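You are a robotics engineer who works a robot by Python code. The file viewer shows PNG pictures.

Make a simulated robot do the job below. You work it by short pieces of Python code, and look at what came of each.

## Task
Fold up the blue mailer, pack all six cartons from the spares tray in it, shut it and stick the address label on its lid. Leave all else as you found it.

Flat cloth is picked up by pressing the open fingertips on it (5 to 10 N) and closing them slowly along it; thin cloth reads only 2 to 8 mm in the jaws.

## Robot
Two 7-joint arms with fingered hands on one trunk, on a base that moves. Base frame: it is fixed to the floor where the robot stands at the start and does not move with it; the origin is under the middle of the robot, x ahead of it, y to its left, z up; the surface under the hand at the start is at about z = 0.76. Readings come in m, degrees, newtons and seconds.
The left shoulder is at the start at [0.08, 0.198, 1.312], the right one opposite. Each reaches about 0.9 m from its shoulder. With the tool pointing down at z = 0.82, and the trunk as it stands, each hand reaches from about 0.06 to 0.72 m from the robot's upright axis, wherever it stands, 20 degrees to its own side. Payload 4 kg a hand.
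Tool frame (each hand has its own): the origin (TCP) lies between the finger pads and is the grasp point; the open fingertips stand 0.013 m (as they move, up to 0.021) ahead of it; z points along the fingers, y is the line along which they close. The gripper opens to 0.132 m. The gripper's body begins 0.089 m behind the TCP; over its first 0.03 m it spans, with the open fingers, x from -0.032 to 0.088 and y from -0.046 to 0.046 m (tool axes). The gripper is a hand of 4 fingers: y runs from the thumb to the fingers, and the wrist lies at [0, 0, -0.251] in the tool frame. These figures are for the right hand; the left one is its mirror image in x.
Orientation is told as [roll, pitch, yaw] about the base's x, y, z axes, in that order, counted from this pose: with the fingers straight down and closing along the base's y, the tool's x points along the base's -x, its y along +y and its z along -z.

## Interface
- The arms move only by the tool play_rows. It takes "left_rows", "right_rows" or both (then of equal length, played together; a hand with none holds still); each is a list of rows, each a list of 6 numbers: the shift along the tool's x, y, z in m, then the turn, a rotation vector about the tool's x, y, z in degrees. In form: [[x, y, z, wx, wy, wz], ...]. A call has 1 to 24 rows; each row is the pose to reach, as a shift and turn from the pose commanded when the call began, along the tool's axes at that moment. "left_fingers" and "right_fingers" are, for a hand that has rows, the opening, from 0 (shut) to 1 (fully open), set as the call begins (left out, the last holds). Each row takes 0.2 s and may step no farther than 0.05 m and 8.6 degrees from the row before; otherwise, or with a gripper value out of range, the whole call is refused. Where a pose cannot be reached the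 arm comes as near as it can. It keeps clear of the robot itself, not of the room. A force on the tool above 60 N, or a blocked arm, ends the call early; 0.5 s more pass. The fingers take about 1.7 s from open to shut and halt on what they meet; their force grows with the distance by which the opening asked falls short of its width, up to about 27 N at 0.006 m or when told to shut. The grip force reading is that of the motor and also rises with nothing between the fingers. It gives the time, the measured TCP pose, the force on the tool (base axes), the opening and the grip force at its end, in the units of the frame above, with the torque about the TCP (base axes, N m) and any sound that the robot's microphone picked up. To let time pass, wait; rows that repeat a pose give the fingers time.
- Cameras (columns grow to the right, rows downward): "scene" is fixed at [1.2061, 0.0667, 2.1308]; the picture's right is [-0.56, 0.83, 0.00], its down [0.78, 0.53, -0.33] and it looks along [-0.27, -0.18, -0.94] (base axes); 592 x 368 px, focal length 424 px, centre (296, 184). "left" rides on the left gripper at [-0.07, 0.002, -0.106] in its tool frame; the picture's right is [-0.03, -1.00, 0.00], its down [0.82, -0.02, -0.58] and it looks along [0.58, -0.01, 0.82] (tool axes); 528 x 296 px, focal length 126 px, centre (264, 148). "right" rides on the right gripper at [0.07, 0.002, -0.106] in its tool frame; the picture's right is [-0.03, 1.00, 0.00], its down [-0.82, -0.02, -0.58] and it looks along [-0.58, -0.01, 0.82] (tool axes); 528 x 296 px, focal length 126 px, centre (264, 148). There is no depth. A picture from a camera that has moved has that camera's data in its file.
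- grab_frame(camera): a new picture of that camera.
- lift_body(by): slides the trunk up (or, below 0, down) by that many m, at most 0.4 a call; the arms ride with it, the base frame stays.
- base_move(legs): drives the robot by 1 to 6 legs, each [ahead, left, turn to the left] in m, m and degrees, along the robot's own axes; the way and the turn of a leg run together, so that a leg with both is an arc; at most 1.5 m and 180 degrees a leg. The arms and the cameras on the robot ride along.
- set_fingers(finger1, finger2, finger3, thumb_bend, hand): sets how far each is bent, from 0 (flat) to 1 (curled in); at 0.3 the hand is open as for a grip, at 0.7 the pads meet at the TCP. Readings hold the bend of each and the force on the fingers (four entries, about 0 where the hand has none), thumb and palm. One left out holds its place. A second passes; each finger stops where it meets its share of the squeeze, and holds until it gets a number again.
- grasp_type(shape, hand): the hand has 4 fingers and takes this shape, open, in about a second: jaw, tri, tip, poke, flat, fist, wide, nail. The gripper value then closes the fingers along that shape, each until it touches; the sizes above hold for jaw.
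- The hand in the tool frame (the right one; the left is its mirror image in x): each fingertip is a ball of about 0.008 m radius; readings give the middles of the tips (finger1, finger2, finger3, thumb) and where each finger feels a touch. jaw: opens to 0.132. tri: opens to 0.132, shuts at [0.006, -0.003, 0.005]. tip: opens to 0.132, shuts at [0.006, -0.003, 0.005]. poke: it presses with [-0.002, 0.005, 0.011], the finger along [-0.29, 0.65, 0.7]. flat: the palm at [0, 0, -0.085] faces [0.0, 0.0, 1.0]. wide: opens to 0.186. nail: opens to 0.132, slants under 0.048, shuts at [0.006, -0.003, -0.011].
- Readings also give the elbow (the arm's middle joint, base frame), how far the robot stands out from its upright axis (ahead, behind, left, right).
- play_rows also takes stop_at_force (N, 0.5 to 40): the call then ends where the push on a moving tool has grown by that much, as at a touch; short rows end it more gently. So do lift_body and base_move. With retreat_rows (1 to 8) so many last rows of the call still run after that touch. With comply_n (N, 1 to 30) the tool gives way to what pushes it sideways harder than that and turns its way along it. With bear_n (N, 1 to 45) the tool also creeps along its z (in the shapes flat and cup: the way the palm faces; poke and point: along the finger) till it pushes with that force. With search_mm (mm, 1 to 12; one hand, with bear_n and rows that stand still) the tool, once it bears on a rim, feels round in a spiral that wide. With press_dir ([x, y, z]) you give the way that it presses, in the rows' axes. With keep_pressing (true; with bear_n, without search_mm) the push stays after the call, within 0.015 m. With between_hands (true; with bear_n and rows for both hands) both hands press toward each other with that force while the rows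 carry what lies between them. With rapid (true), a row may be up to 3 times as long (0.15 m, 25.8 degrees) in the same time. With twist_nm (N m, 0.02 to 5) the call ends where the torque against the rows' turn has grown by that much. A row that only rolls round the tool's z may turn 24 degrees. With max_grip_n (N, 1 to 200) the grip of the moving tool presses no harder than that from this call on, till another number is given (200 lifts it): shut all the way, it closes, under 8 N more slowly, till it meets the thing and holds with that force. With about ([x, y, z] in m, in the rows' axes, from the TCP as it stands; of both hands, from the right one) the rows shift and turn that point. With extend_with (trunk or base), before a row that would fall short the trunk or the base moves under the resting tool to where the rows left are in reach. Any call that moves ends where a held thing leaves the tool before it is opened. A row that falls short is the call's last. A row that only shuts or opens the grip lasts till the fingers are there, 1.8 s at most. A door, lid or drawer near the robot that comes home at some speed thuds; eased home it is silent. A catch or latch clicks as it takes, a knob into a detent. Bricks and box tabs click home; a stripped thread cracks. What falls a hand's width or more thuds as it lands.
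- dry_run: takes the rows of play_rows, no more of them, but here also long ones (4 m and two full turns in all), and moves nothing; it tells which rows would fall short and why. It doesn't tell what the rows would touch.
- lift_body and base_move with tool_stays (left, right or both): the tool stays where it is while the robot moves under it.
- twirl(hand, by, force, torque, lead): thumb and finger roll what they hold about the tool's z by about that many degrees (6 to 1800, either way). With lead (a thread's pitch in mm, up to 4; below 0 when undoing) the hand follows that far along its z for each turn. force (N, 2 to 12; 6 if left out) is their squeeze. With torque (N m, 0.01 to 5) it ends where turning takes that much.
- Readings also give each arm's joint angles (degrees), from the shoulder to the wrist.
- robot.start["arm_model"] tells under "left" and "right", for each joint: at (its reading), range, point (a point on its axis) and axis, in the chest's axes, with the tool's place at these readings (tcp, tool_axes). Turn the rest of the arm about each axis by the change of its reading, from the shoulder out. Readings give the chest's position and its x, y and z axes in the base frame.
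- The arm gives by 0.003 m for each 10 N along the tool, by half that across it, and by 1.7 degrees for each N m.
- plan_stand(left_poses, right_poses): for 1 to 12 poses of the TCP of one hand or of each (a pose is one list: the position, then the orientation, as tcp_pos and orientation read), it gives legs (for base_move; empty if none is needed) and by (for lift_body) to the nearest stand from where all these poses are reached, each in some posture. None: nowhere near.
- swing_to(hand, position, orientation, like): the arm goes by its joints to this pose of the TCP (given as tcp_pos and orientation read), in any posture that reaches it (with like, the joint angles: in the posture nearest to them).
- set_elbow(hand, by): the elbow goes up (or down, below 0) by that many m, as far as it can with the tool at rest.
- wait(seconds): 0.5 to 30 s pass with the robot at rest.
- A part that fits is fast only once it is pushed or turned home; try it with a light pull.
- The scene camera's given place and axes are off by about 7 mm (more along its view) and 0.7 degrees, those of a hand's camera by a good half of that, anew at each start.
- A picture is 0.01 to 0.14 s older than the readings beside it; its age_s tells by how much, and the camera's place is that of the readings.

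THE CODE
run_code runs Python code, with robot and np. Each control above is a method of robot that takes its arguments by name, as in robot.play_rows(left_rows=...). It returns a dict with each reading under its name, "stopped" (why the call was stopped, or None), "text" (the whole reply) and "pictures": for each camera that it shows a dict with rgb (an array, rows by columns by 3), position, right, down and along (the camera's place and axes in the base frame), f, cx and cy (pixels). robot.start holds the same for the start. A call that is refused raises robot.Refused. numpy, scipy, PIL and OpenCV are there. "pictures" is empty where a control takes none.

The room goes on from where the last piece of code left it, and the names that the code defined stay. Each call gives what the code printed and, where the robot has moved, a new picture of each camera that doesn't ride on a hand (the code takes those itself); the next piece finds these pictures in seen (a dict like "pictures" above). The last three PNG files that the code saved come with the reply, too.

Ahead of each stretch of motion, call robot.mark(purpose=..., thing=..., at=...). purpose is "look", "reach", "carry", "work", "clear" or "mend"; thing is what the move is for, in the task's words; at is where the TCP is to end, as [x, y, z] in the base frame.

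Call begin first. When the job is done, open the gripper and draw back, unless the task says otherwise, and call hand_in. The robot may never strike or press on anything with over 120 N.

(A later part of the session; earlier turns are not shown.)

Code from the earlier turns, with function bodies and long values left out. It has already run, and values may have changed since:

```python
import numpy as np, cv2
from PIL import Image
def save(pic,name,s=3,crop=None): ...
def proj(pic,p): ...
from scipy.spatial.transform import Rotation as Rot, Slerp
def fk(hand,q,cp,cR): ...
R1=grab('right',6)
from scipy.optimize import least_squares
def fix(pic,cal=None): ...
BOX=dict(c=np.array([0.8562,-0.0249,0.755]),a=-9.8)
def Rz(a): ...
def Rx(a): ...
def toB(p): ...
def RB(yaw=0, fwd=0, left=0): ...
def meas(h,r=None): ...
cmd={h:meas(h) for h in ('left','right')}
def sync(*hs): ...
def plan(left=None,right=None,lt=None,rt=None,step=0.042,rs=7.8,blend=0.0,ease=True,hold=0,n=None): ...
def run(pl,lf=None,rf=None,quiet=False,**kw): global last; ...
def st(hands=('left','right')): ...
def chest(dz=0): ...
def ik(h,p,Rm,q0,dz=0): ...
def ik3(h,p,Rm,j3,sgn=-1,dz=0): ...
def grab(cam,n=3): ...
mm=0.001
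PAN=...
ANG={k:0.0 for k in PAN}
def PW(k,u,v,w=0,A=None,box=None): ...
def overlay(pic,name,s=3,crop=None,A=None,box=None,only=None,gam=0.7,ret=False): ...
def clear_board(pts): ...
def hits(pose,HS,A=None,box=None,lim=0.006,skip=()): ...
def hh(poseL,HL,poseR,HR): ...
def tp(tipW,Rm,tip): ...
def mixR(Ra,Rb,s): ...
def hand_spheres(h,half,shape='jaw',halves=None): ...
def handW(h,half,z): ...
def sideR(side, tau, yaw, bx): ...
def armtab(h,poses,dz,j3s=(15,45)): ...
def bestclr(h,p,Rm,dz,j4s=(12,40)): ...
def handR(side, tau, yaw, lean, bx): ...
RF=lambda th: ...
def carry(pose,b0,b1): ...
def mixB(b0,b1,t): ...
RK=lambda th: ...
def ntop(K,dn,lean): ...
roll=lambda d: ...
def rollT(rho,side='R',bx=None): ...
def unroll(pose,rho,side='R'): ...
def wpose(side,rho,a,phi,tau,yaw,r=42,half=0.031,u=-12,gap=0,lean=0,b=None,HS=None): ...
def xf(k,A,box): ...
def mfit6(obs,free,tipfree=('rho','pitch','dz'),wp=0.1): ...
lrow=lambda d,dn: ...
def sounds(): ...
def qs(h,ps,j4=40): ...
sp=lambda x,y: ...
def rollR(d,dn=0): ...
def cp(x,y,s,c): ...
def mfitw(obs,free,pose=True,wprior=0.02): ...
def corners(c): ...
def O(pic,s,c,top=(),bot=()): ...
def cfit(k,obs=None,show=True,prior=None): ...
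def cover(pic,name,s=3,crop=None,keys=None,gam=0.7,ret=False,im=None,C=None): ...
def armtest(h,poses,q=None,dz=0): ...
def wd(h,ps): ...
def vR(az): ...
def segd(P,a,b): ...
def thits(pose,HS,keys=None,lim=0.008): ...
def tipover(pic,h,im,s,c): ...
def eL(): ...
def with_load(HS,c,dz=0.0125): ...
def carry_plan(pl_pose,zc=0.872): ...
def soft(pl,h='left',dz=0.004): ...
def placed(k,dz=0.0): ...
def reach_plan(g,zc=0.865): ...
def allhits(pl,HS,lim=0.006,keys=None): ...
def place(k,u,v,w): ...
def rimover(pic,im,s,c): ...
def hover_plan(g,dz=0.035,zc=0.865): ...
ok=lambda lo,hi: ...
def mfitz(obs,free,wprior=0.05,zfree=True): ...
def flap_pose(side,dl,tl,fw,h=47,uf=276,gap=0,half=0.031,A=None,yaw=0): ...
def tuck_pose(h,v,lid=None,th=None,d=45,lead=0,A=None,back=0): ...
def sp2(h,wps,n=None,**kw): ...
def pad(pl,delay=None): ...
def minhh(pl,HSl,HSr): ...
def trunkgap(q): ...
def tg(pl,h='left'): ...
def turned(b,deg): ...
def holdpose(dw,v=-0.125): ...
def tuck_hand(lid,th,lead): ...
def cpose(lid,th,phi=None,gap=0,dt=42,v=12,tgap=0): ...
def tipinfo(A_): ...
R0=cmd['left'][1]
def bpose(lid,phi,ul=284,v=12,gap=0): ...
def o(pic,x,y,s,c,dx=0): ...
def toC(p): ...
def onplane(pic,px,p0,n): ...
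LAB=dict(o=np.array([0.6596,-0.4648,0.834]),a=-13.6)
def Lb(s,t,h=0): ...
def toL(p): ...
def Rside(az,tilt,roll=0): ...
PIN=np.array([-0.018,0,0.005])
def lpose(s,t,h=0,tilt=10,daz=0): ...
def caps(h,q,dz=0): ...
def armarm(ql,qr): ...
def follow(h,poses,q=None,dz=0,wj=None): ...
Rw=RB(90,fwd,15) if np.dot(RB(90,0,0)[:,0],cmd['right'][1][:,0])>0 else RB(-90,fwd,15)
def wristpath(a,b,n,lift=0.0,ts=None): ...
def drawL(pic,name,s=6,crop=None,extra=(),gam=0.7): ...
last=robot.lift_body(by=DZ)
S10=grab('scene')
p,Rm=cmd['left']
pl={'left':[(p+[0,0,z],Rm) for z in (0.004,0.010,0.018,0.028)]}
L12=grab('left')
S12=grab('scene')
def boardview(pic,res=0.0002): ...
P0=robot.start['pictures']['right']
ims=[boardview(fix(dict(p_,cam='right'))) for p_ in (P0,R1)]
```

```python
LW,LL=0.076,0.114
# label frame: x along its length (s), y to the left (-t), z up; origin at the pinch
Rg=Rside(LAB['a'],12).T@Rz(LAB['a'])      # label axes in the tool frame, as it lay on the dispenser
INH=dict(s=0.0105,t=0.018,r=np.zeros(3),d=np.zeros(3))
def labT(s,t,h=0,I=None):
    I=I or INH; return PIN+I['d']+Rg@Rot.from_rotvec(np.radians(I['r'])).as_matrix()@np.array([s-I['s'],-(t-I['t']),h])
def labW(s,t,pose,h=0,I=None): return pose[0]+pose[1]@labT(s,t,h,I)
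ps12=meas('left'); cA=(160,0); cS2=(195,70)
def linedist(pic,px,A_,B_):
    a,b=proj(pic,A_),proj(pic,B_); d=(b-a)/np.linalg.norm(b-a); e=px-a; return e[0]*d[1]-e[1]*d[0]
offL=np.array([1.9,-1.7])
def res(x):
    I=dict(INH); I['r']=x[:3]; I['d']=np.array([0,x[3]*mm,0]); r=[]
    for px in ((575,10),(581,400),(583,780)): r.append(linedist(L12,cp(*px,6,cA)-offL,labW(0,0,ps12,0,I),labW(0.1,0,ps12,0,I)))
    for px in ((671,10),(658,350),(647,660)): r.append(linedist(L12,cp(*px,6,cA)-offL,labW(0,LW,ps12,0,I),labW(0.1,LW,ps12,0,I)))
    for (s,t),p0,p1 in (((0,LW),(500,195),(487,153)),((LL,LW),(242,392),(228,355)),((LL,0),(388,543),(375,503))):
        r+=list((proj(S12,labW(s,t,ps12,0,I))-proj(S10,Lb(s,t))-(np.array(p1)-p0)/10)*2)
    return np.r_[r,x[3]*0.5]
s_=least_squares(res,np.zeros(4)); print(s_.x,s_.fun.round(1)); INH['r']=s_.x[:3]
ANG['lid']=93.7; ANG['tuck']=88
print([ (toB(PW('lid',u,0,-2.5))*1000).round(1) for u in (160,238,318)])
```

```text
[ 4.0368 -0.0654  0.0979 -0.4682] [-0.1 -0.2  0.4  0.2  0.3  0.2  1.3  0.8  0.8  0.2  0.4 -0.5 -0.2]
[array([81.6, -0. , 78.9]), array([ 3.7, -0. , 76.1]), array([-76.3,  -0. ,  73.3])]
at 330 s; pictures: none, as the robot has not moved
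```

```python
TGT=dict(u=0.001,v=-0.021)
def lidP(u,v,h=0):
    # point on the lid's top face (box u, v in m)
    P=PW('lid',160+(81.6-u*1000),v*1000,-2.5); return P+[0,0,h]
def Rlid():
    a=lidP(0.05,0)-lidP(-0.05,0); b=lidP(0,0.05)-lidP(0,-0.05); a/=np.linalg.norm(a); b/=np.linalg.norm(b); return np.stack([a,b,np.cross(a,b)],1)
def place(beta,h=0,I=None):
    I=I or INH; Rl_=Rlid()@Rx(beta); Rm=Rl_@(Rg@Rot.from_rotvec(np.radians(I['r'])).as_matrix()).T
    return tp(lidP(TGT['u'],TGT['v']-LW/2,h),Rm,labT(LL/2,LW,0,I))
Lhov=place(27,0.012); print(toB(Lhov[0]),Lhov[1].round(2),toB(lidP(0.001,-0.059)))
Lmid=tp(np.array([0.722,-0.285,0.90]),Rside(-6,20),PIN)
plA=plan(left=[Lmid],step=0.04)
QL,EL=follow('left',plA['left']); qr=np.array(last['right_joint angles'])
for q,ps in zip(QL,plA['left']): print(ps[0].round(3),q.round(0),'stand %.3f arm %.3f'%(clear_board(fk('left',q,*chest())[0]),armarm(q,qr)),hits(ps,handW('left',0.008,0.005),lim=0.02))
q=QL[-1]
for dz in (0.05,0.1,0.15,0.2):
    q,e1,e2=ik('left',*Lmid,q,dz); print(dz,q.round(0),round(e1,1),'stand %.3f arm %.3f'%(clear_board(fk('left',q,*chest(dz))[0]),armarm(q,qr)))
plB={'left':wristpath(Lmid,place(27,0.03),7,0.01)+[Lhov,place(27,0)]}
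QB,EB=follow('left',plB['left'],q,0.2)
for q,ps in zip(QB,plB['left']): print(toB(ps[0]).round(3),q.round(0),'gap %.3f'%trunkgap([q[0],q[1]-6]),hits(ps,handW('left',0.006,0.005),lim=0.012))
```

```text
[-0.0644 -0.0032  0.1149] [[-1.   -0.02  0.08]
 [-0.08  0.57 -0.82]
 [-0.03 -0.82 -0.57]] [ 0.0011 -0.059   0.076 ]
[ 0.654 -0.456  0.869] [-56.  20.  43.  18.  91. -40. 103.] stand 0.058 arm 0.098 {}
[ 0.663 -0.422  0.876] [-55.   8.  57.  20.  84. -42. 111.] stand 0.071 arm 0.102 {}
[ 0.673 -0.389  0.882] [-52.  -3.  67.  22.  80. -44. 117.] stand 0.081 arm 0.102 {}
[ 0.683 -0.355  0.888] [-50. -13.  76.  25.  77. -46. 121.] stand 0.090 arm 0.096 {}
[ 0.692 -0.321  0.894] [-47. -22.  84.  29.  75. -49. 125.] stand 0.099 arm 0.096 {}
[ 0.7   -0.293  0.899] [-45. -29.  89.  32.  74. -52. 127.] stand 0.102 arm 0.099 {}
[ 0.705 -0.278  0.902] [-43. -33.  92.  34.  73. -54. 128.] stand 0.104 arm 0.103 {}
0.05 [-43. -29.  83.  33.  78. -50. 120.] 0.0 stand 0.104 arm 0.138
0.1 [-43. -24.  73.  32.  83. -48. 111.] 0.0 stand 0.104 arm 0.177
0.15 [-43. -18.  62.  30.  89. -46. 101.] 0.0 stand 0.104 arm 0.219
0.2 [-43.  -9.  48.  28.  97. -44.  90.] 0.0 stand 0.104 arm 0.241
[-0.185 -0.272  0.143] [-38. -19.  57.  32.  92. -48.  96.] gap 0.158 {}
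[-0.165 -0.229  0.145] [-32. -27.  63.  35.  89. -53. 100.] gap 0.164 {}
[-0.145 -0.185  0.146] [-25. -34.  68.  38.  87. -59. 102.] gap 0.164 {}
[-0.125 -0.14   0.145] [-17. -39.  71.  40.  85. -66. 103.] gap 0.158 {}
[-0.105 -0.095  0.142] [ -9. -42.  73.  41.  84. -73. 104.] gap 0.149 {}
[-0.084 -0.049  0.138] [ -0. -44.  75.  41.  84. -80. 104.] gap 0.138 {}
[-0.064 -0.003  0.133] [  8. -43.  75.  40.  83. -87. 103.] gap 0.111 {}
[-0.064 -0.003  0.115] [  8. -40.  72.  38.  83. -85. 100.] gap 0.112 {}
[-0.064 -0.003  0.103] [  8. -38.  70.  37.  83. -84.  98.] gap 0.113 {'F/f2.p': np.float64(10.6), 'F/f2.m': np.float64(5.2), 'F/f2.d': np.float64(6.3), 'F/f2.tip': np.float64(10.8), 'lid/f1.m': np.float64(8.3), 'lid/f1.d': np.float64(9.5), 'lid/f1.tip': np.float64(11.8), 'lid/f2.m': np.float64(9.1), 'lid/f2.d': np.float64(10.2), 'tuck/f2.m': np.float64(9.9), 'tuck/f2.d': np.float64(11.1)}
at 330 s; pictures: none, as the robot has not moved
```

```python
robot.mark(purpose='carry',thing='address label',at=list(Lhov[0]))
run(plA)
if not last['stopped']:
    last=robot.lift_body(by=0.20,tool_stays='left'); print(last['text'][:120]); sync('left','right'); st()
L13=grab('left'); S13=grab('scene'); R13=grab('right'); save(L13,'l.png',2)
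```

```text
t 332.0 stopped: None | chest z 1.2027 |  []
  left B [-0.2066 -0.3158  0.1401] err mm [-1.1 -0.2 -0.1] 0.2deg F_B [-0.3  0.2 -0.1] open 0.0001 gf 16.0 ff [13.3, 0.0, 0.0, 0.0, 13.3, 0.0] q [-43.8, -32.7, 89.8, 37.8, 71.4, -54.9, 132.1]
time_s: 335.4
left_tcp_pos: [0.7034, -0.2814, 0.8999]
left_orientation: [-70.0, 0.2, -6.1]
left_wrist_force: [0.2, -0.9,
t 335.4 stopped: None | chest z 1.2448 |  []
  left B [-0.2069 -0.3185  0.1384] err mm [0. 0. 0.] 0.0deg F_B [ 0.1 -0.9  0.7] open 0.0001 gf 15.7 ff [13.4, 0.0, 0.0, 0.0, 13.3, 0.0] q [-43.8, -30.4, 85.5, 33.1, 76.0, -50.9, 122.8]
  right B [ 0.2189 -0.2052  0.4117] err mm [0. 0. 0.] 0.0deg F_B [0.1 0.3 0.8] open 0.0987 gf 0.0 ff [0.0, 0.0, 0.0, 0.0, 0.0, 0.0] q [-3.8, 69.1, 36.1, 17.0, 61.6, -123.2, -139.2]
  board clearance 0.101
at 335 s; pictures: scene, l.png
```

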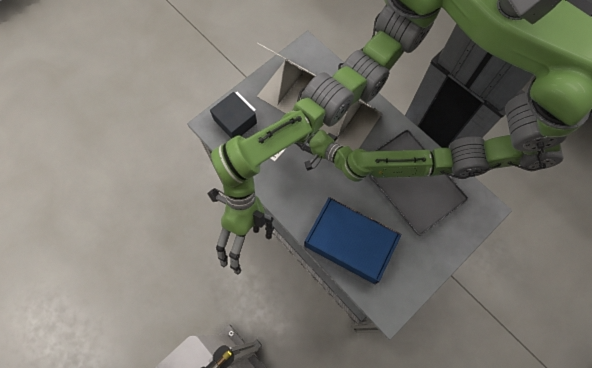

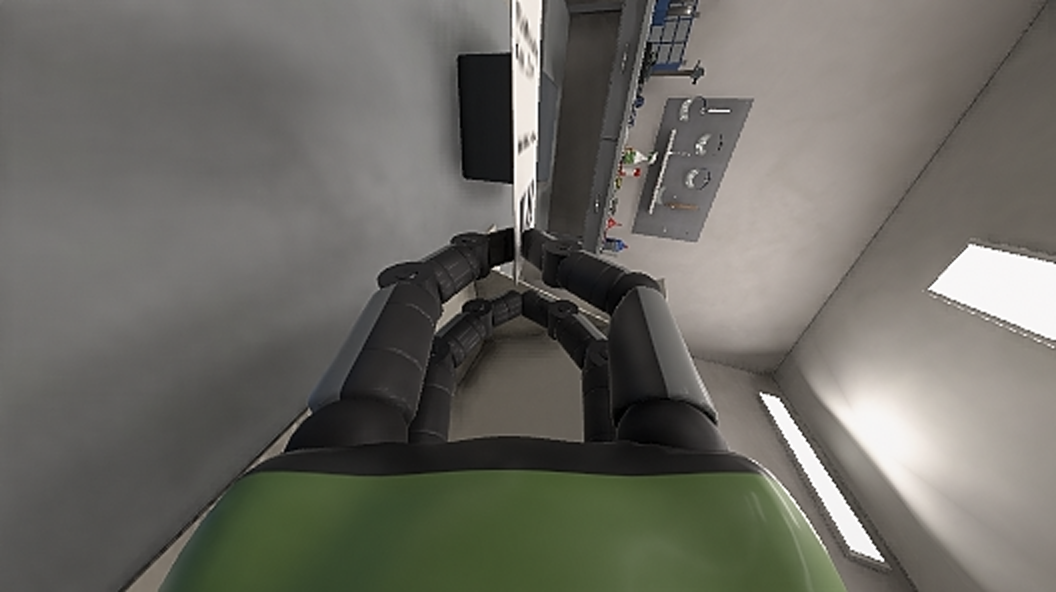

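```python
print(last['text'])
```

```text
time_s: 335.4
left_tcp_pos: [0.7034, -0.2814, 0.8999]
left_orientation: [-70.0, 0.2, -6.1]
left_wrist_force: [0.2, -0.9, 0.7]
left_ft_torque: [-0.03, -0.04, 0.0]
left_opening: 0.0001
left_grasp_force: 15.7
left_shape: wide
left_bend: [0.71, 0.71, 0.71, 0.71]
left_finger forces: [13.4, 0.0, 0.0, 0.0, 13.3, 0.0]
left_fingertips: [[-0.0177, 0.0063, 0.0049], [0.0183, 0.0047, 0.0041], [0.0186, -0.0054, 0.0042], [-0.0189, -0.0056, 0.0037]]
left_touch: [[-0.0173, 0.0005, 0.0041], -, -, [-0.0188, -0.001, 0.005]]
left_joint angles: [-43.8, -30.4, 85.5, 33.1, 76.0, -50.9, 122.8]
left_elbow: [0.5534, 0.2084, 1.0327]
right_tcp_pos: [1.1188, -0.1345, 1.1732]
right_orientation: [-24.8, -15.2, 94.3]
right_wrist_force: [0.1, 0.3, 0.8]
right_ft_torque: [0.01, 0.03, 0.02]
right_opening: 0.0987
right_grasp_force: 0.0
right_shape: jaw
right_bend: [0.4, 0.4, 0.4, 0.41]
right_finger forces: [0.0, 0.0, 0.0, 0.0, 0.0, 0.0]
right_fingertips: [[0.0185, 0.0573, 0.0055], [-0.018, 0.0584, 0.0048], [-0.0172, -0.0575, 0.0061], [0.0189, -0.057, 0.0053]]
right_joint angles: [-3.8, 69.1, 36.1, 17.0, 61.6, -123.2, -139.2]
right_elbow: [0.74, -0.1623, 1.261]
right hand out of reach, approached as far as the arm can: row 1
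trunk travel left (down, up): [-0.654, 0.186]
robot x, y, heading: [0.3941, 0.0876, -11.5]
stands out: [0.826, 0.275, 0.34, 0.318]
chest position: [0.3989, 0.0869, 1.2448]
chest axes: [[0.9796, -0.2007, -0.0027], [0.2007, 0.9796, 0.0005], [0.0025, -0.001, 1.0]]
stops so far: 3
at 335 s; pictures: none, as the robot has not moved
```

```python
ql=np.array(last['left_joint angles'])
print([round(clear_board(fk('left',ql,*chest(dz))[0]),3) for dz in (0,0.05,0.1,0.16)])
robot.mark(purpose='carry',thing='address label',at=list(Lhov[0]))
last=robot.lift_body(by=0.16); sync('left','right'); st()
print([l for l in last['text'].split('\n') if 'reach' in l])
def rhold(h,u=0.003,din=0.011,tilt=20):
    # inner fingertip pair over the label's right margin; h is the height of the tips' middles over the lid
    return tp(lidP(u,TGT['v']-LW/2+din,h),RB(90,0,tilt) if np.dot(RB(90,0,0)[:,0],Rw[:,0])>0 else RB(-90,0,tilt),[-0.018,0,0.005])
HRh=hand_spheres('right',0.028); HLp=handW('left',0.012,0.005)
print(rhold(0.015)[1].round(2),toB(rhold(0.015)[0]),hh(place(27),HLp,rhold(0.0146),HRh),hh(place(27),HLp,rhold(0.0146,u=0.012),HRh))
Rhov=(rhold(0.06)[0]+Rz(BOX['a'])@[0.005,-0.03,0],rhold(0.06)[1])
pll=plan(left=wristpath(cmd['left'],place(27,0.04),8,0.015)+[Lhov],blend=0.02,step=0.036)
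plr=plan(right=[(0.5*(cmd['right'][0]+Rhov[0])+[0.02,-0.015,0.0],mixR(cmd['right'][1],Rhov[1],0.5)),Rhov],blend=0.05)
pl=pad({**pll,**plr},{'right':3})
QL,EL=follow('left',pl['left']); QR,ER=follow('right',pl['right']); print(EL.max(),ER.max())
def labpts(ps): return np.array([labW(s,t,ps) for s in (0,0.057,0.114) for t in (0,0.038,0.076)])
for i in range(len(QL)):
    C_,r_=caps('right',QR[i]); lp=labpts(pl['left'][i])
    print(i,toB(pl['left'][i][0]).round(2),QL[i].round(0),toB(pl['right'][i][0]).round(2),QR[i][[5,6]].round(0),'arm %.3f'%armarm(QL[i],QR[i]),'lab-arm %.3f'%(np.linalg.norm(C_[:,None]-lp,axis=2)-r_[:,None]).min(),'labz %.3f'%lp[:,2].min(),'stand %.3f %.3f'%(clear_board(fk('left',QL[i],*chest())[0]),clear_board(fk('right',QR[i],*chest())[0])))
print(tg(pl),minhh(pl,HLp,HRh))
```

```text
[np.float64(0.105), np.float64(0.091), np.float64(0.087), np.float64(0.104)]
t 337.9 stopped: None | chest z 1.4019 |  []
  left B [-0.2065 -0.3175  0.298 ] err mm [0. 0. 0.] 0.0deg F_B [ 0.2 -0.1  0.1] open 0.0001 gf 16.5 ff [13.3, 0.1, 0.1, 0.1, 13.3, 0.1] q [-43.9, -30.8, 86.8, 32.0, 76.0, -50.8, 122.7]
  right B [ 0.2187 -0.2062  0.5716] err mm [0. 0. 0.] 0.0deg F_B [-0.1  0.1  0.4] open 0.0987 gf 0.1 ff [0.1, 0.0, 0.1, 0.1, 0.0, 0.0] q [-3.8, 69.8, 35.7, 16.7, 61.6, -123.2, -139.2]
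  board clearance 0.259
[]
[[ 0.07 -1.   -0.03]
 [-0.94 -0.08  0.34]
 [-0.34  0.   -0.94]] [ 0.0031 -0.0666  0.0896] (np.float64(23.7), np.str_('f4.tip'), np.str_('f2.d')) (np.float64(27.0), np.str_('f4.tip'), np.str_('f2.m'))
0.0011138790312343926 0.0027151362068544766
0 [-0.2  -0.3   0.29] [-42. -34.  88.  33.  76. -52. 122.] [ 0.22 -0.21  0.57] [-123. -139.] arm 0.144 lab-arm 0.265 labz 1.038 stand 0.106 0.260
1 [-0.18 -0.27  0.28] [-38. -39.  90.  36.  77. -55. 121.] [ 0.22 -0.21  0.57] [-123. -139.] arm 0.164 lab-arm 0.271 labz 1.026 stand 0.111 0.260
2 [-0.17 -0.24  0.27] [-34. -44.  91.  38.  78. -58. 120.] [ 0.22 -0.21  0.57] [-123. -139.] arm 0.183 lab-arm 0.280 labz 1.013 stand 0.117 0.260
3 [-0.16 -0.21  0.26] [-30. -48.  92.  40.  79. -61. 119.] [ 0.21 -0.2   0.55] [-125. -138.] arm 0.194 lab-arm 0.281 labz 0.999 stand 0.124 0.243
4 [-0.14 -0.18  0.24] [-25. -51.  92.  42.  80. -64. 117.] [ 0.19 -0.2   0.51] [-126. -137.] arm 0.205 lab-arm 0.285 labz 0.985 stand 0.134 0.221
5 [-0.13 -0.16  0.23] [-20. -53.  91.  42.  81. -68. 115.] [ 0.18 -0.19  0.47] [-127. -137.] arm 0.216 lab-arm 0.254 labz 0.970 stand 0.149 0.203
6 [-0.12 -0.13  0.22] [-15. -54.  91.  42.  82. -71. 113.] [ 0.16 -0.18  0.43] [-128. -137.] arm 0.219 lab-arm 0.222 labz 0.954 stand 0.166 0.190
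7 [-0.11 -0.1   0.2 ] [-10. -54.  90.  42.  83. -75. 111.] [ 0.15 -0.18  0.39] [-127. -138.] arm 0.208 lab-arm 0.194 labz 0.937 stand 0.187 0.182
8 [-0.09 -0.07  0.18] [ -5. -53.  89.  41.  83. -78. 109.] [ 0.13 -0.17  0.36] [-127. -138.] arm 0.193 lab-arm 0.169 labz 0.920 stand 0.209 0.176
9 [-0.08 -0.05  0.17] [  0. -51.  87.  39.  83. -82. 107.] [ 0.11 -0.16  0.32] [-126. -139.] arm 0.172 lab-arm 0.146 labz 0.903 stand 0.233 0.173
10 [-0.07 -0.02  0.15] [  5. -49.  85.  37.  83. -85. 104.] [ 0.09 -0.15  0.29] [-125. -140.] arm 0.147 lab-arm 0.128 labz 0.885 stand 0.258 0.161
11 [-0.06 -0.    0.13] [  8. -45.  81.  35.  83. -85. 101.] [ 0.07 -0.13  0.25] [-123. -141.] arm 0.125 lab-arm 0.115 labz 0.862 stand 0.275 0.138
12 [-0.06 -0.    0.11] [  8. -43.  79.  33.  83. -84.  99.] [ 0.05 -0.12  0.21] [-121. -143.] arm 0.095 lab-arm 0.090 labz 0.847 stand 0.279 0.117
13 [-0.06 -0.    0.11] [  8. -43.  79.  33.  83. -84.  99.] [ 0.03 -0.11  0.18] [-118. -144.] arm 0.060 lab-arm 0.057 labz 0.847 stand 0.279 0.099
14 [-0.06 -0.    0.11] [  8. -43.  79.  33.  83. -84.  99.] [ 0.02 -0.1   0.15] [-116. -146.] arm 0.032 lab-arm 0.027 labz 0.847 stand 0.279 0.085
15 [-0.06 -0.    0.11] [  8. -43.  79.  33.  83. -84.  99.] [ 0.01 -0.1   0.13] [-114. -147.] arm 0.020 lab-arm 0.010 labz 0.847 stand 0.279 0.078
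0.111 (np.float64(53.5), np.str_('f4.tip'), np.str_('f2.tip'))
at 338 s; pictures: scene
```

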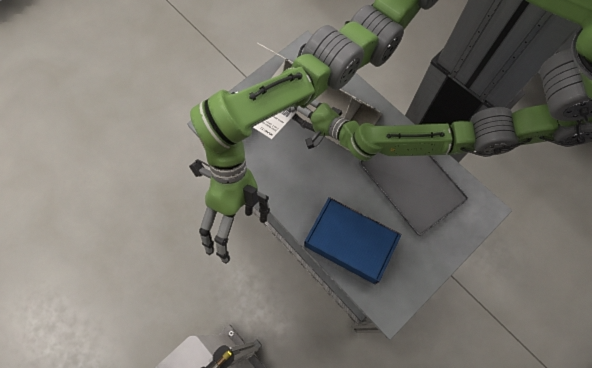

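```python
robot.mark(purpose='carry',thing='address label',at=list(Lhov[0]))
run(pl)
print([l for l in last['text'].split('\n') if 'reach' in l], last['left_fingertips'], last['left_touch'])
def drawlab(pic,name,s,crop=None,gam=0.75,held=True):
    x0,y0,x1,y1=crop or (0,0,pic['rgb'].shape[1],pic['rgb'].shape[0])
    im=overlay(pic,name,s,crop,only=['AL','AR','F'],gam=gam,ret=True)
    ps=meas('left')
    sets=[([lidP(TGT['u']+a*LL/2,TGT['v']+b*LW/2) for a in (-1,1) for b in (-1,1)],(0,255,0))]
    if held: sets.append(([labW(s_,t_,ps) for s_ in (0,LL) for t_ in (0,LW)],(255,0,0)))
    for P_,col in sets:
        for P in P_:
            if (P-pic['position'])@pic['along']>0.01:
                x,y=(proj(pic,P)-[x0,y0])*s; cv2.drawMarker(im,(int(x),int(y)),col,cv2.MARKER_CROSS,12,1)
    Image.fromarray(im).save(name)
L14=grab('left'); S14=grab('scene'); R14=grab('right')
drawlab(S14,'s.png',10,(295,180,420,295)); drawlab(L14,'l.png',3); drawlab(R14,'r.png',7,(170,50,360,225))
```

```text
t 341.3 stopped: stopped in row 13 (left hand): the arm was blocked (arm near the robot's body); the commanded pose is now the measured one | chest z 1.3828 |  []
  left B [-0.0756 -0.025   0.1585] err mm [0. 0. 0.] 0.0deg F_B [ 0.5  0.1 -0.1] open 0.0001 gf 15.9 ff [13.3, 0.0, 0.0, 0.0, 13.3, 0.0] q [4.3, -51.7, 85.3, 44.3, 83.7, -87.3, 109.9]
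  right B [ 0.1004 -0.1482  0.2933] err mm [0. 0. 0.] 0.0deg F_B [0.9 0.8 0. ] open 0.0987 gf 0.0 ff [0.0, 0.0, 0.0, 0.1, 0.1, 0.0] q [-6.7, 19.1, 60.7, 28.9, 64.4, -126.7, -138.1]
  board clearance 0.155
[] [[-0.0177, 0.0063, 0.0049], [0.0183, 0.0047, 0.0041], [0.0186, -0.0054, 0.0042], [-0.0189, -0.0056, 0.0037]] [[-0.0177, 0.0005, 0.0047], None, None, [-0.0187, -0.0006, 0.005]]
at 341 s; pictures: scene, s.png, l.png, r.png
```

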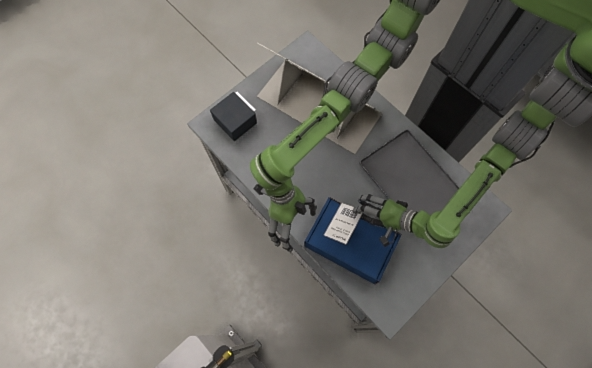

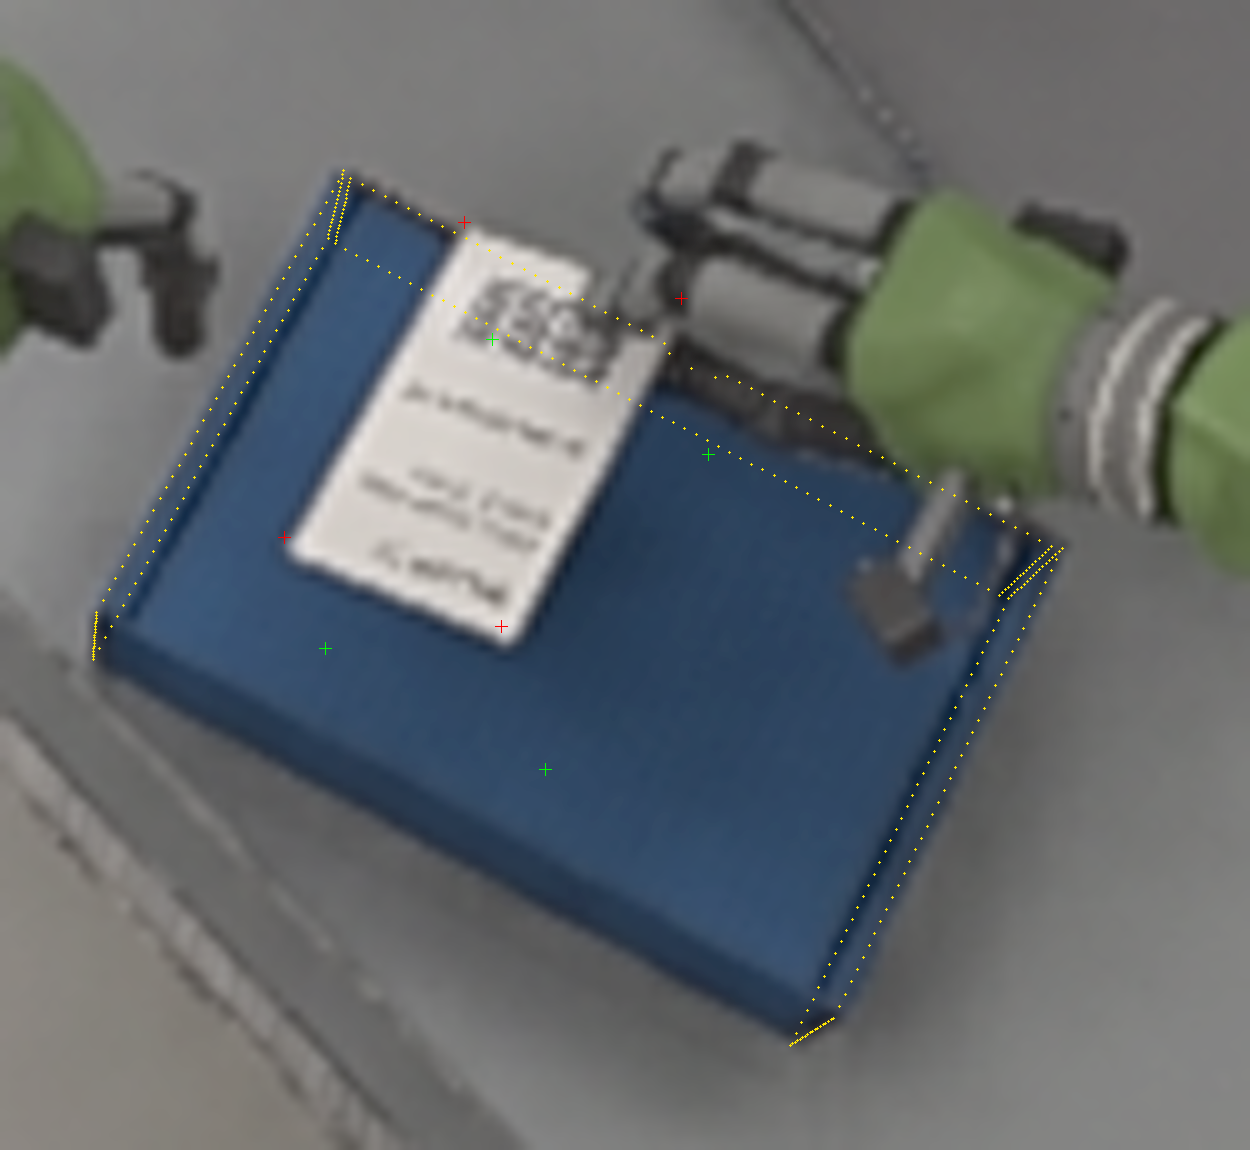

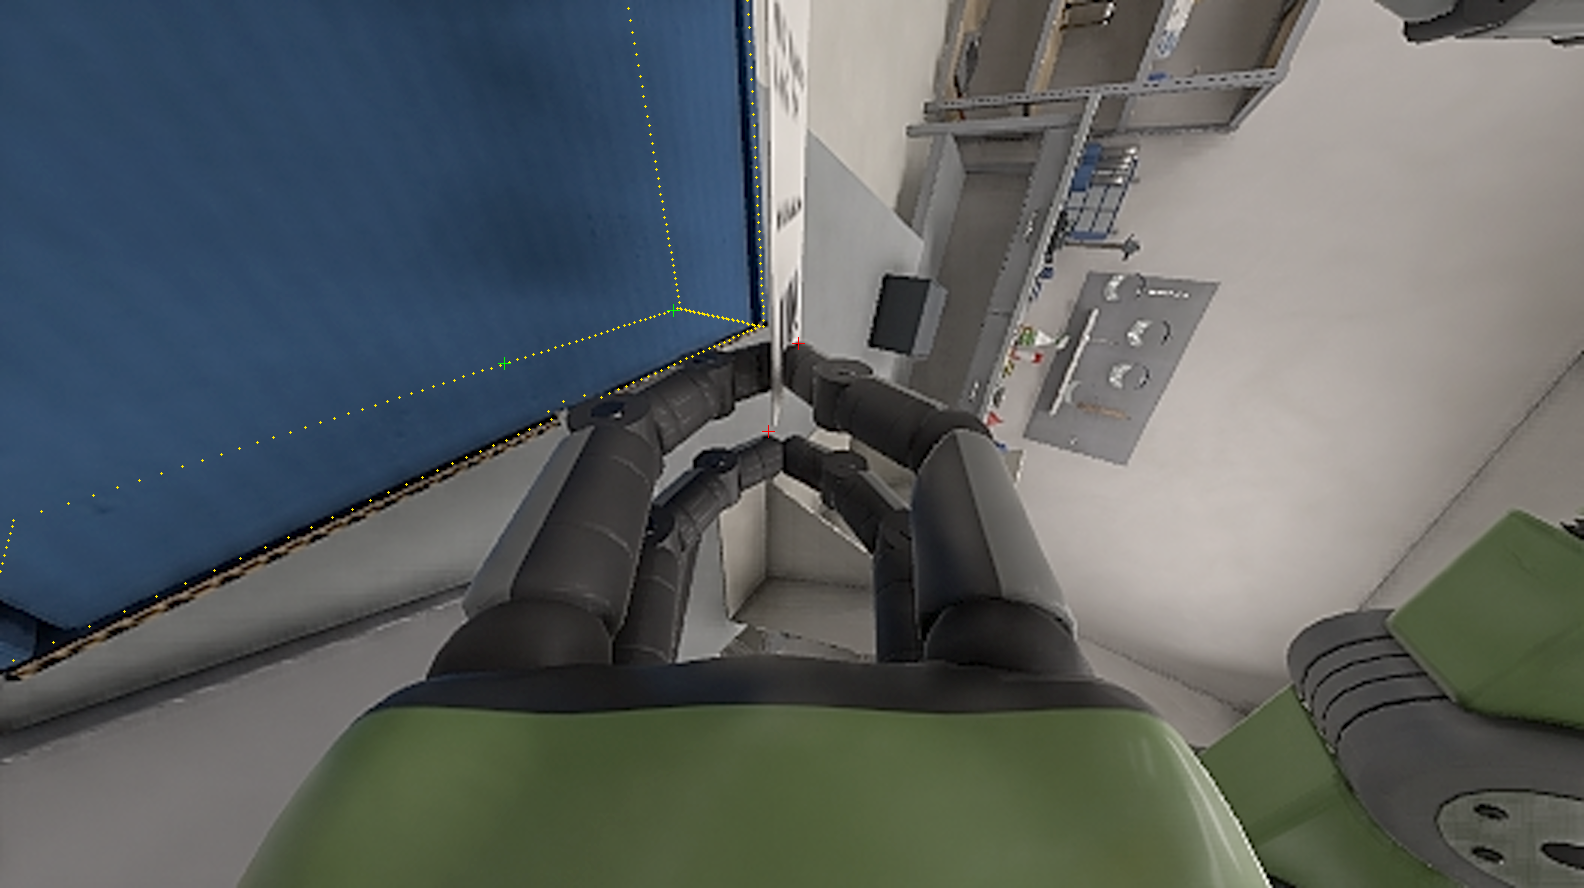

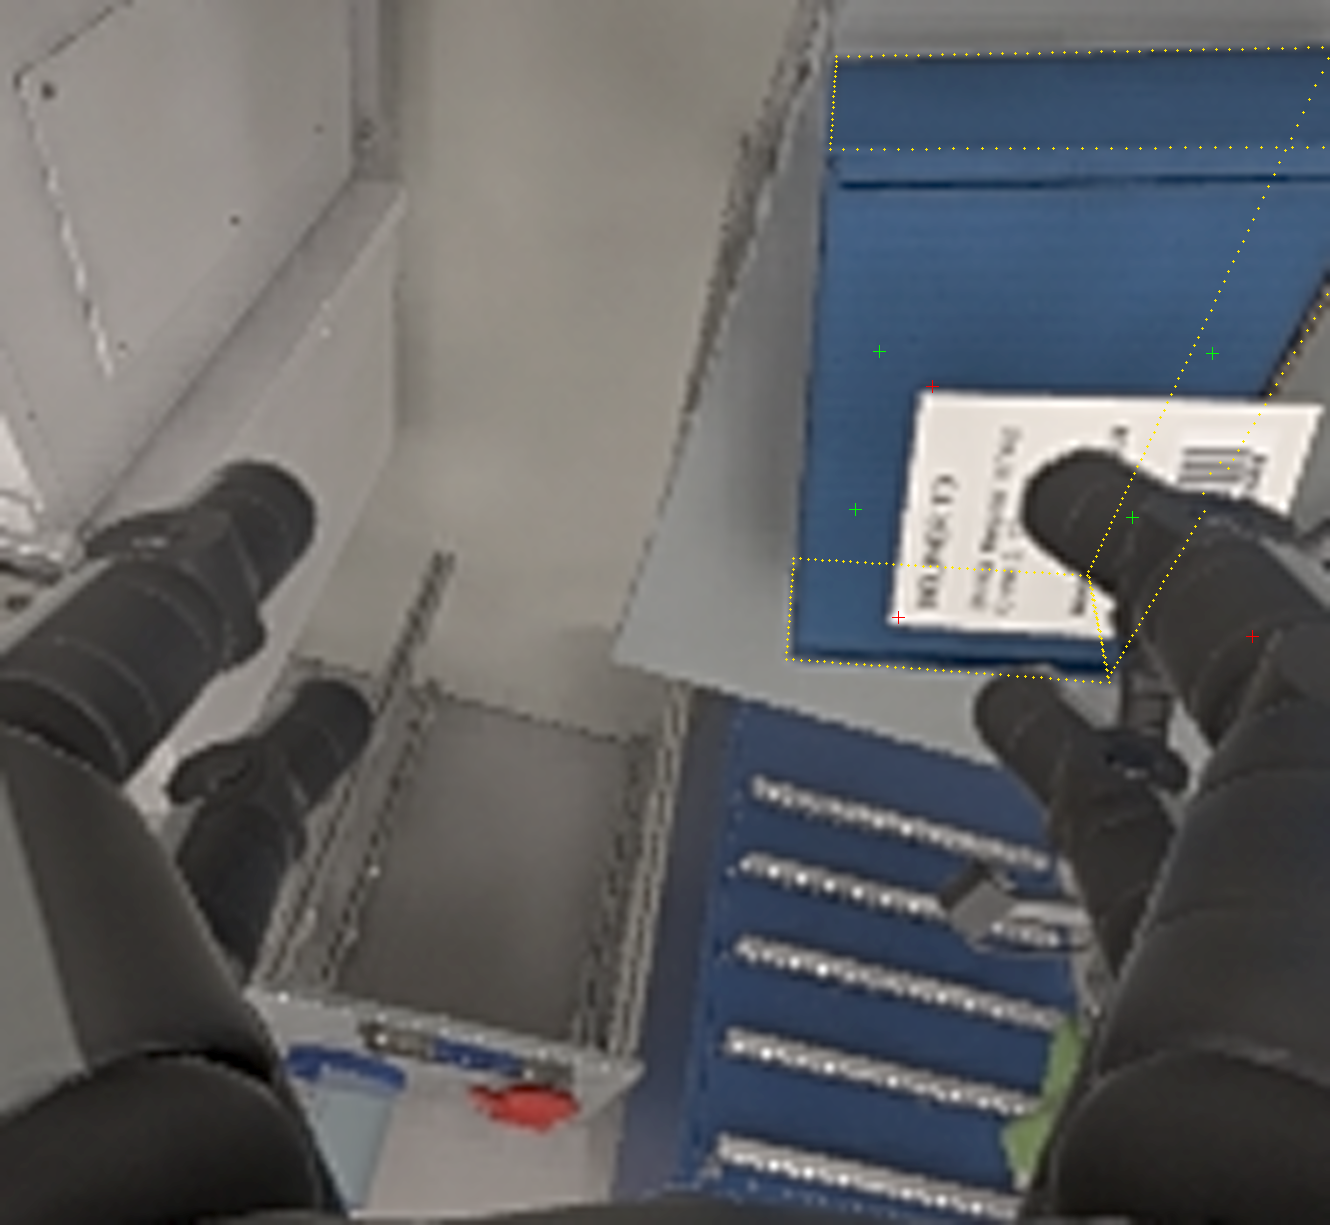

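```python
def guard(q):
    j1,j2=np.radians(q[0]),np.radians(q[1]); x=0.078+0.168*np.sin(j2)*np.cos(j1); y=0.198+0.168*np.sin(j2)*np.sin(j1)
    return np.hypot(max(x+0.05,0),y-0.125)
print(guard([4.3,-51.7]),guard([13,-36]))
ql=np.array(last['left_joint angles']); qr=np.array(last['right_joint angles'])
hd=np.array([0.9796,-0.2007,0]); lf_=np.array([0.2007,0.9796,0])
for back,dz in ((0,0),(0,0.025),(0,0.045),(0.03,0.0),(0.05,0),(0.05,0.025),(0.07,0.025)):
    sh=lambda ps:(ps[0]+back*hd,ps[1]); out=[]
    for ps in (place(27,0.012),place(27,0),(place(27,0)[0]+Rz(BOX['a'])@[0,0.03,0],place(27,0)[1])):
        q,_,_=ik('left',*sh(ps),ql,dz); out.append((q[:4].round(0).tolist(),round(guard(q),3)))
    q,e,_=ik('right',*sh(rhold(0.008)),qr,dz); pts=fk('right',q,*chest(dz))[0]-back*hd
    print(back,dz,out,'right',round(e,1),q[:4].round(0),'stand %.3f'%clear_board(pts))
for j3 in (30,45,60,75,90):
    q,c=ik3('left',*place(27,0),j3,-1,0); print(j3,q.round(0),round(guard(q),3),fk('left',q,*chest())[0][3].round(3))
```

```text
0.06311462243819924 0.05991186513567879
0 0 [([8.0, -45.0, 78.0, 39.0], np.float64(0.057)), ([8.0, -43.0, 76.0, 38.0], np.float64(0.058)), ([14.0, -44.0, 77.0, 38.0], np.float64(0.047))] right 0.0 [-14.   4.  47.  35.] stand 0.054
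0 0.025 [([8.0, -41.0, 74.0, 37.0], np.float64(0.06)), ([8.0, -39.0, 71.0, 36.0], np.float64(0.063)), ([14.0, -40.0, 72.0, 36.0], np.float64(0.053))] right 0.0 [-14.   6.  43.  34.] stand 0.075
0 0.045 [([8.0, -37.0, 70.0, 35.0], np.float64(0.064)), ([8.0, -35.0, 67.0, 34.0], np.float64(0.067)), ([14.0, -36.0, 68.0, 34.0], np.float64(0.059))] right 0.0 [-14.   9.  39.  32.] stand 0.093
0.03 0.0 [([7.0, -37.0, 75.0, 35.0], np.float64(0.066)), ([7.0, -35.0, 73.0, 34.0], np.float64(0.069)), ([13.0, -36.0, 74.0, 34.0], np.float64(0.06))] right 0.0 [-13.  13.  40.  30.] stand 0.067
0.05 0 [([7.0, -31.0, 73.0, 33.0], np.float64(0.075)), ([7.0, -29.0, 70.0, 32.0], np.float64(0.078)), ([12.0, -30.0, 71.0, 32.0], np.float64(0.071))] right 0.0 [-13.  21.  35.  27.] stand 0.077
0.05 0.025 [([7.0, -27.0, 68.0, 31.0], np.float64(0.082)), ([7.0, -25.0, 65.0, 30.0], np.float64(0.085)), ([12.0, -26.0, 66.0, 30.0], np.float64(0.079))] right 0.0 [-13.  24.  28.  25.] stand 0.100
0.07 0.025 [([7.0, -22.0, 64.0, 29.0], np.float64(0.093)), ([7.0, -20.0, 62.0, 28.0], np.float64(0.098)), ([11.0, -21.0, 62.0, 28.0], np.float64(0.092))] right 0.0 [-12.  34.  19.  22.] stand 0.115
30 [  8. -24.  30.  80.  84. -96. 119.] 0.087 [0.498 0.267 1.066]
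45 [  8. -31.  45.  69.  84. -93. 115.] 0.074 [0.502 0.266 1.085]
60 [   8.  -37.   60.   55. -150.   90. -124.] 0.064 [0.509 0.266 1.108]
75 [   8.  -43.   75.   40. -147.   86. -127.] 0.059 [0.52  0.265 1.137]
90 [   8.  -45.   90.   20. -143.   81. -132.] 0.057 [0.539 0.264 1.171]
at 341 s; pictures: none, as the robot has not moved
```

```python
robot.mark(purpose='mend',thing='address label',at=list(cmd['left'][0]))
last=robot.base_move(legs=[[-0.05,0,0]],tool_stays='left'); sync('left','right'); st()
print([l for l in last['text'].split('\n') if 'reach' in l or 'heading' in l or 'bump' in l], guard(last['left_joint angles']))
L15=grab('left'); S15=grab('scene'); R15=grab('right')
drawlab(S15,'s.png',10,(295,180,420,295)); drawlab(R15,'r.png',7,(190,30,380,205))
```

```text
t 342.8 stopped: None | chest z 1.382 |  []
  left B [-0.0745 -0.0254  0.1599] err mm [0. 0. 0.] 0.0deg F_B [-0.4 -0.3 -0.1] open 0.0001 gf 15.6 ff [13.3, 0.0, 0.0, 0.1, 13.3, 0.1] q [3.7, -37.4, 80.8, 35.8, 83.6, -87.6, 111.5]
  right B [ 0.0517 -0.1336  0.2936] err mm [0. 0. 0.] 0.0deg F_B [ 0.   0.2 -0.9] open 0.0987 gf 0.0 ff [0.1, 0.1, 0.0, 0.0, 0.0, 0.0] q [-6.7, 19.2, 60.5, 28.9, 64.3, -126.7, -138.1]
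  board clearance 0.147
['robot x, y, heading: [0.3467, 0.0953, -11.7]'] 0.07138648714568573
at 343 s; pictures: scene, s.png, r.png
```

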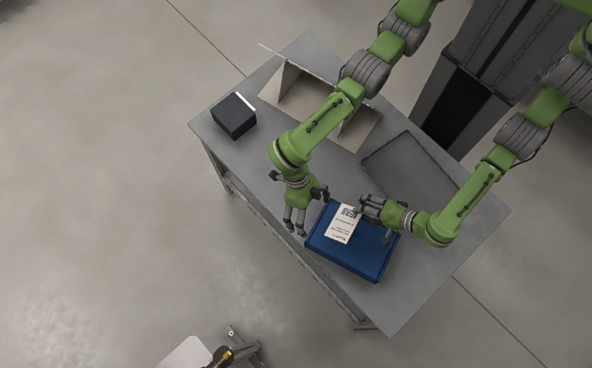

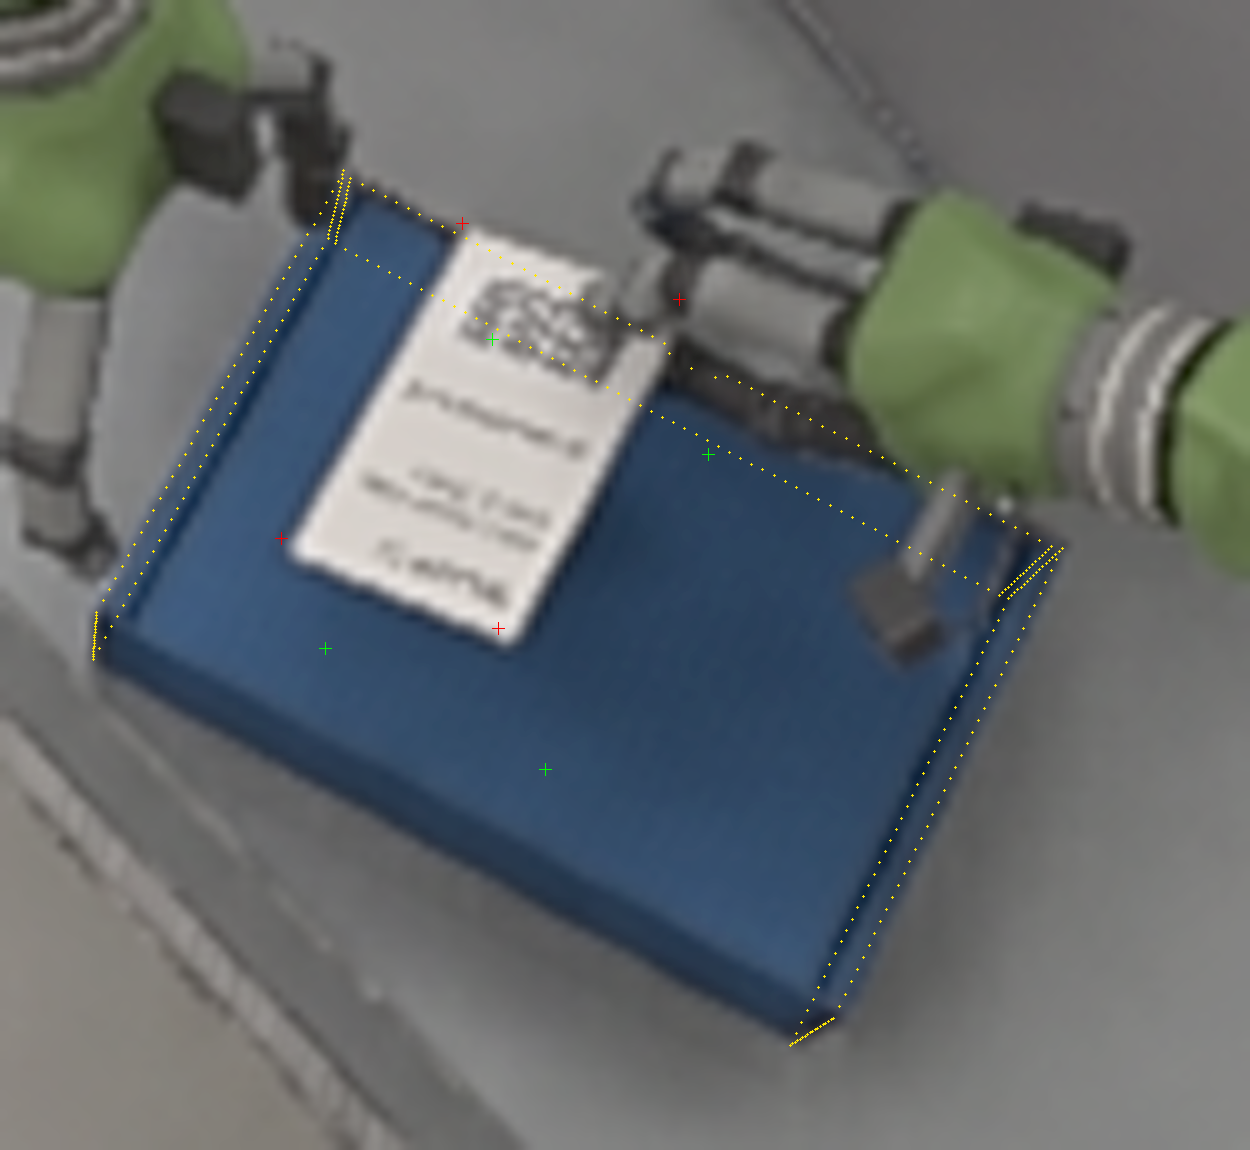

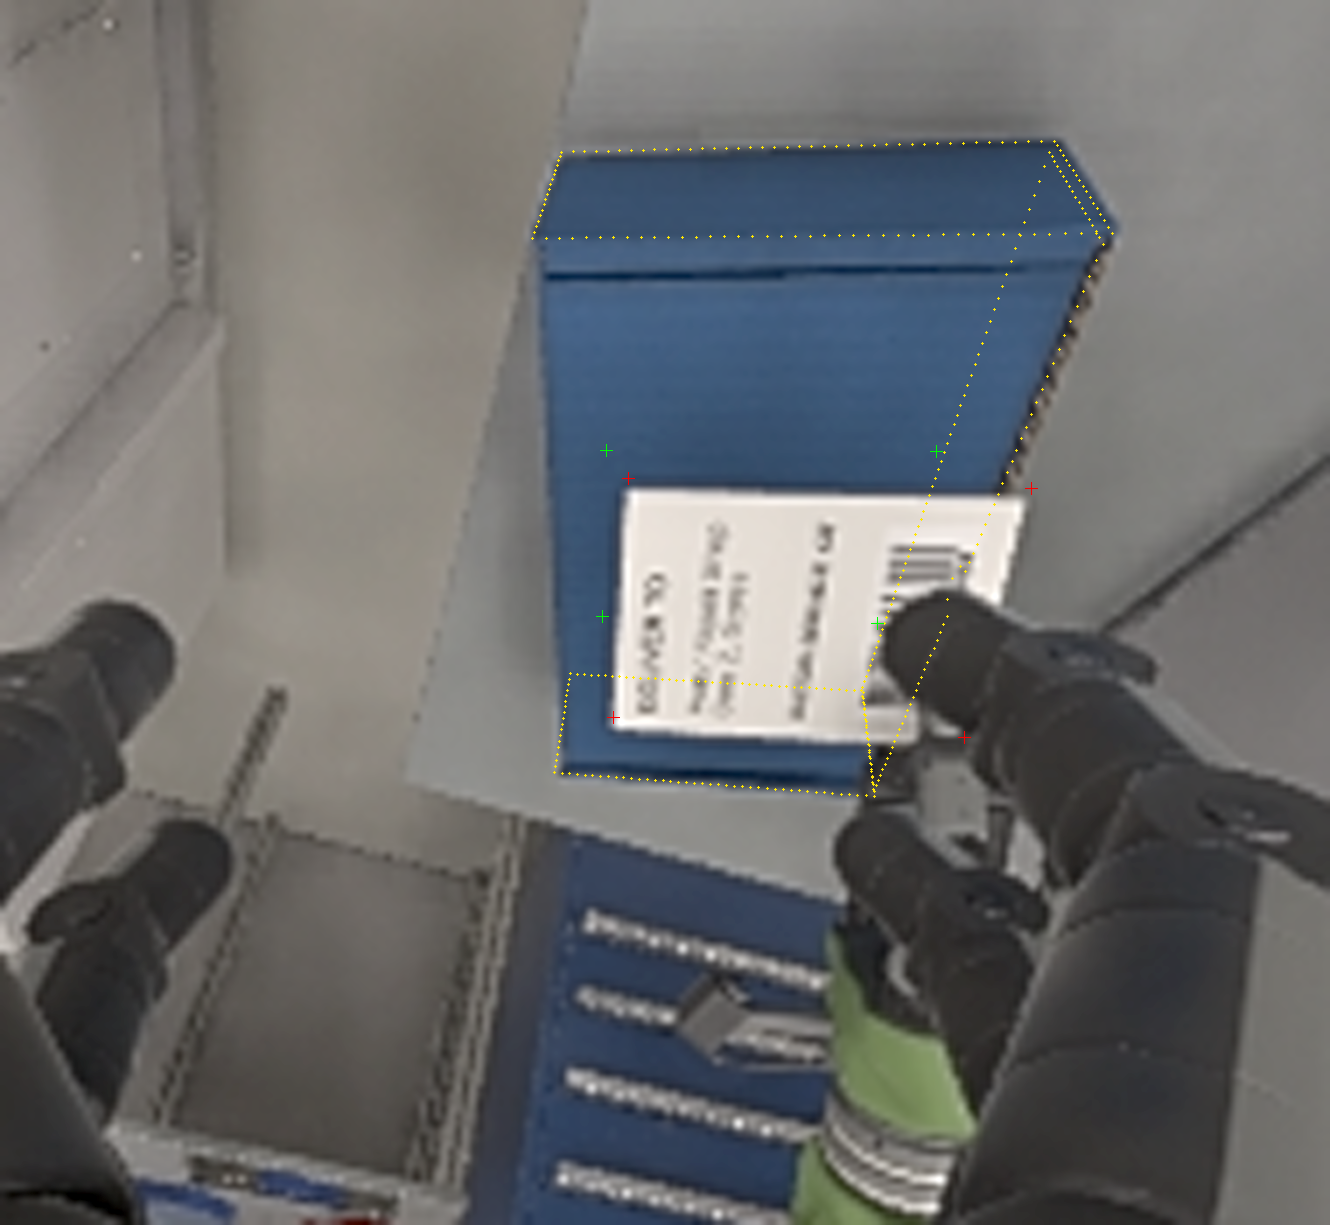

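```python
def fitlab(obs,show=True):
    ps=meas('left'); I0={k:np.copy(v) for k,v in INH.items()}
    def un(x): I=dict(INH); I['d']=I0['d']+x[:3]*mm; I['r']=I0['r']+x[3:]; return I
    def res(x):
        I=un(x); return np.r_[np.concatenate([proj(pic,labW(s,t,ps,0,I))-px for pic,px,(s,t) in obs])*2,x[:3]*[0.1,0.4,0.1],x[3:]*[1,1,0.2]]
    s_=least_squares(res,np.zeros(6)); INH.update(un(s_.x)); print(s_.x.round(1),(s_.fun[:2*len(obs)]/2).round(1))
cs=(295,180); cr=(190,30)
fitlab([(S15,cp(283,552,10,cs),(LL,LW)),(S15,cp(510,650,10,cs),(LL,0)),(S15,cp(463,228,10,cs),(0,LW)),(R15,cp(627,488,7,cr),(LL,LW)),(R15,cp(612,729,7,cr),(LL,0)),(R15,cp(1028,497,7,cr),(0,LW))])
Lhov=place(28,0.010)
pl=pad({**plan(left=[place(28,0.03),Lhov],blend=0.015,step=0.02),**plan(right=[Rhov],step=0.035)})
QL,EL=follow('left',pl['left']); QR,ER=follow('right',pl['right'])
print(len(QL),EL.max(),ER.max(),[round(guard(q),3) for q in QL],min(clear_board(fk('right',q,*chest())[0]) for q in QR),minhh(pl,HLp,HRh))
robot.mark(purpose='carry',thing='address label',at=list(Lhov[0]))
run(pl)
L16=grab('left'); S16=grab('scene'); R16=grab('right')
drawlab(S16,'s.png',10,(295,180,420,295)); drawlab(R16,'r.png',7,(170,50,360,225)); drawlab(L16,'l.png',6,(130,0,370,200))
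```

```text
[-1.   0.3 -2.3 -0.5  0.9  0.6] [ 0.7 -0.4 -0.1 -1.3  0.2  0.  -0.5  0.2 -0.2 -0.6 -0.5  0.1]
6 0.0008210312480221155 0.00115631574491167 [np.float64(0.072), np.float64(0.074), np.float64(0.077), np.float64(0.077), np.float64(0.077), np.float64(0.077)] 0.0902382992284265 (np.float64(52.0), np.str_('f4.tip'), np.str_('f2.tip'))
t 345.1 stopped: None | chest z 1.382 |  []
  left B [-0.0635 -0.0069  0.1107] err mm [ 1.9 -1.5 -1.8] 0.3deg F_B [-0.1 -0.7 -0.2] open 0.0001 gf 16.3 ff [13.3, 0.0, 0.0, 0.1, 13.3, 0.1] q [5.8, -31.2, 73.8, 31.9, 81.1, -85.6, 105.5]
  right B [ 0.01   -0.0981  0.1349] err mm [ 1.9 -1.5  0.3] 0.2deg F_B [-0.9  0.3  0.5] open 0.0987 gf 0.1 ff [0.0, 0.0, 0.1, 0.0, 0.0, 0.0] q [-9.5, 18.1, 42.6, 29.1, 56.6, -112.1, -149.8]
  board clearance 0.089
at 345 s; pictures: scene, s.png, r.png, l.png
```

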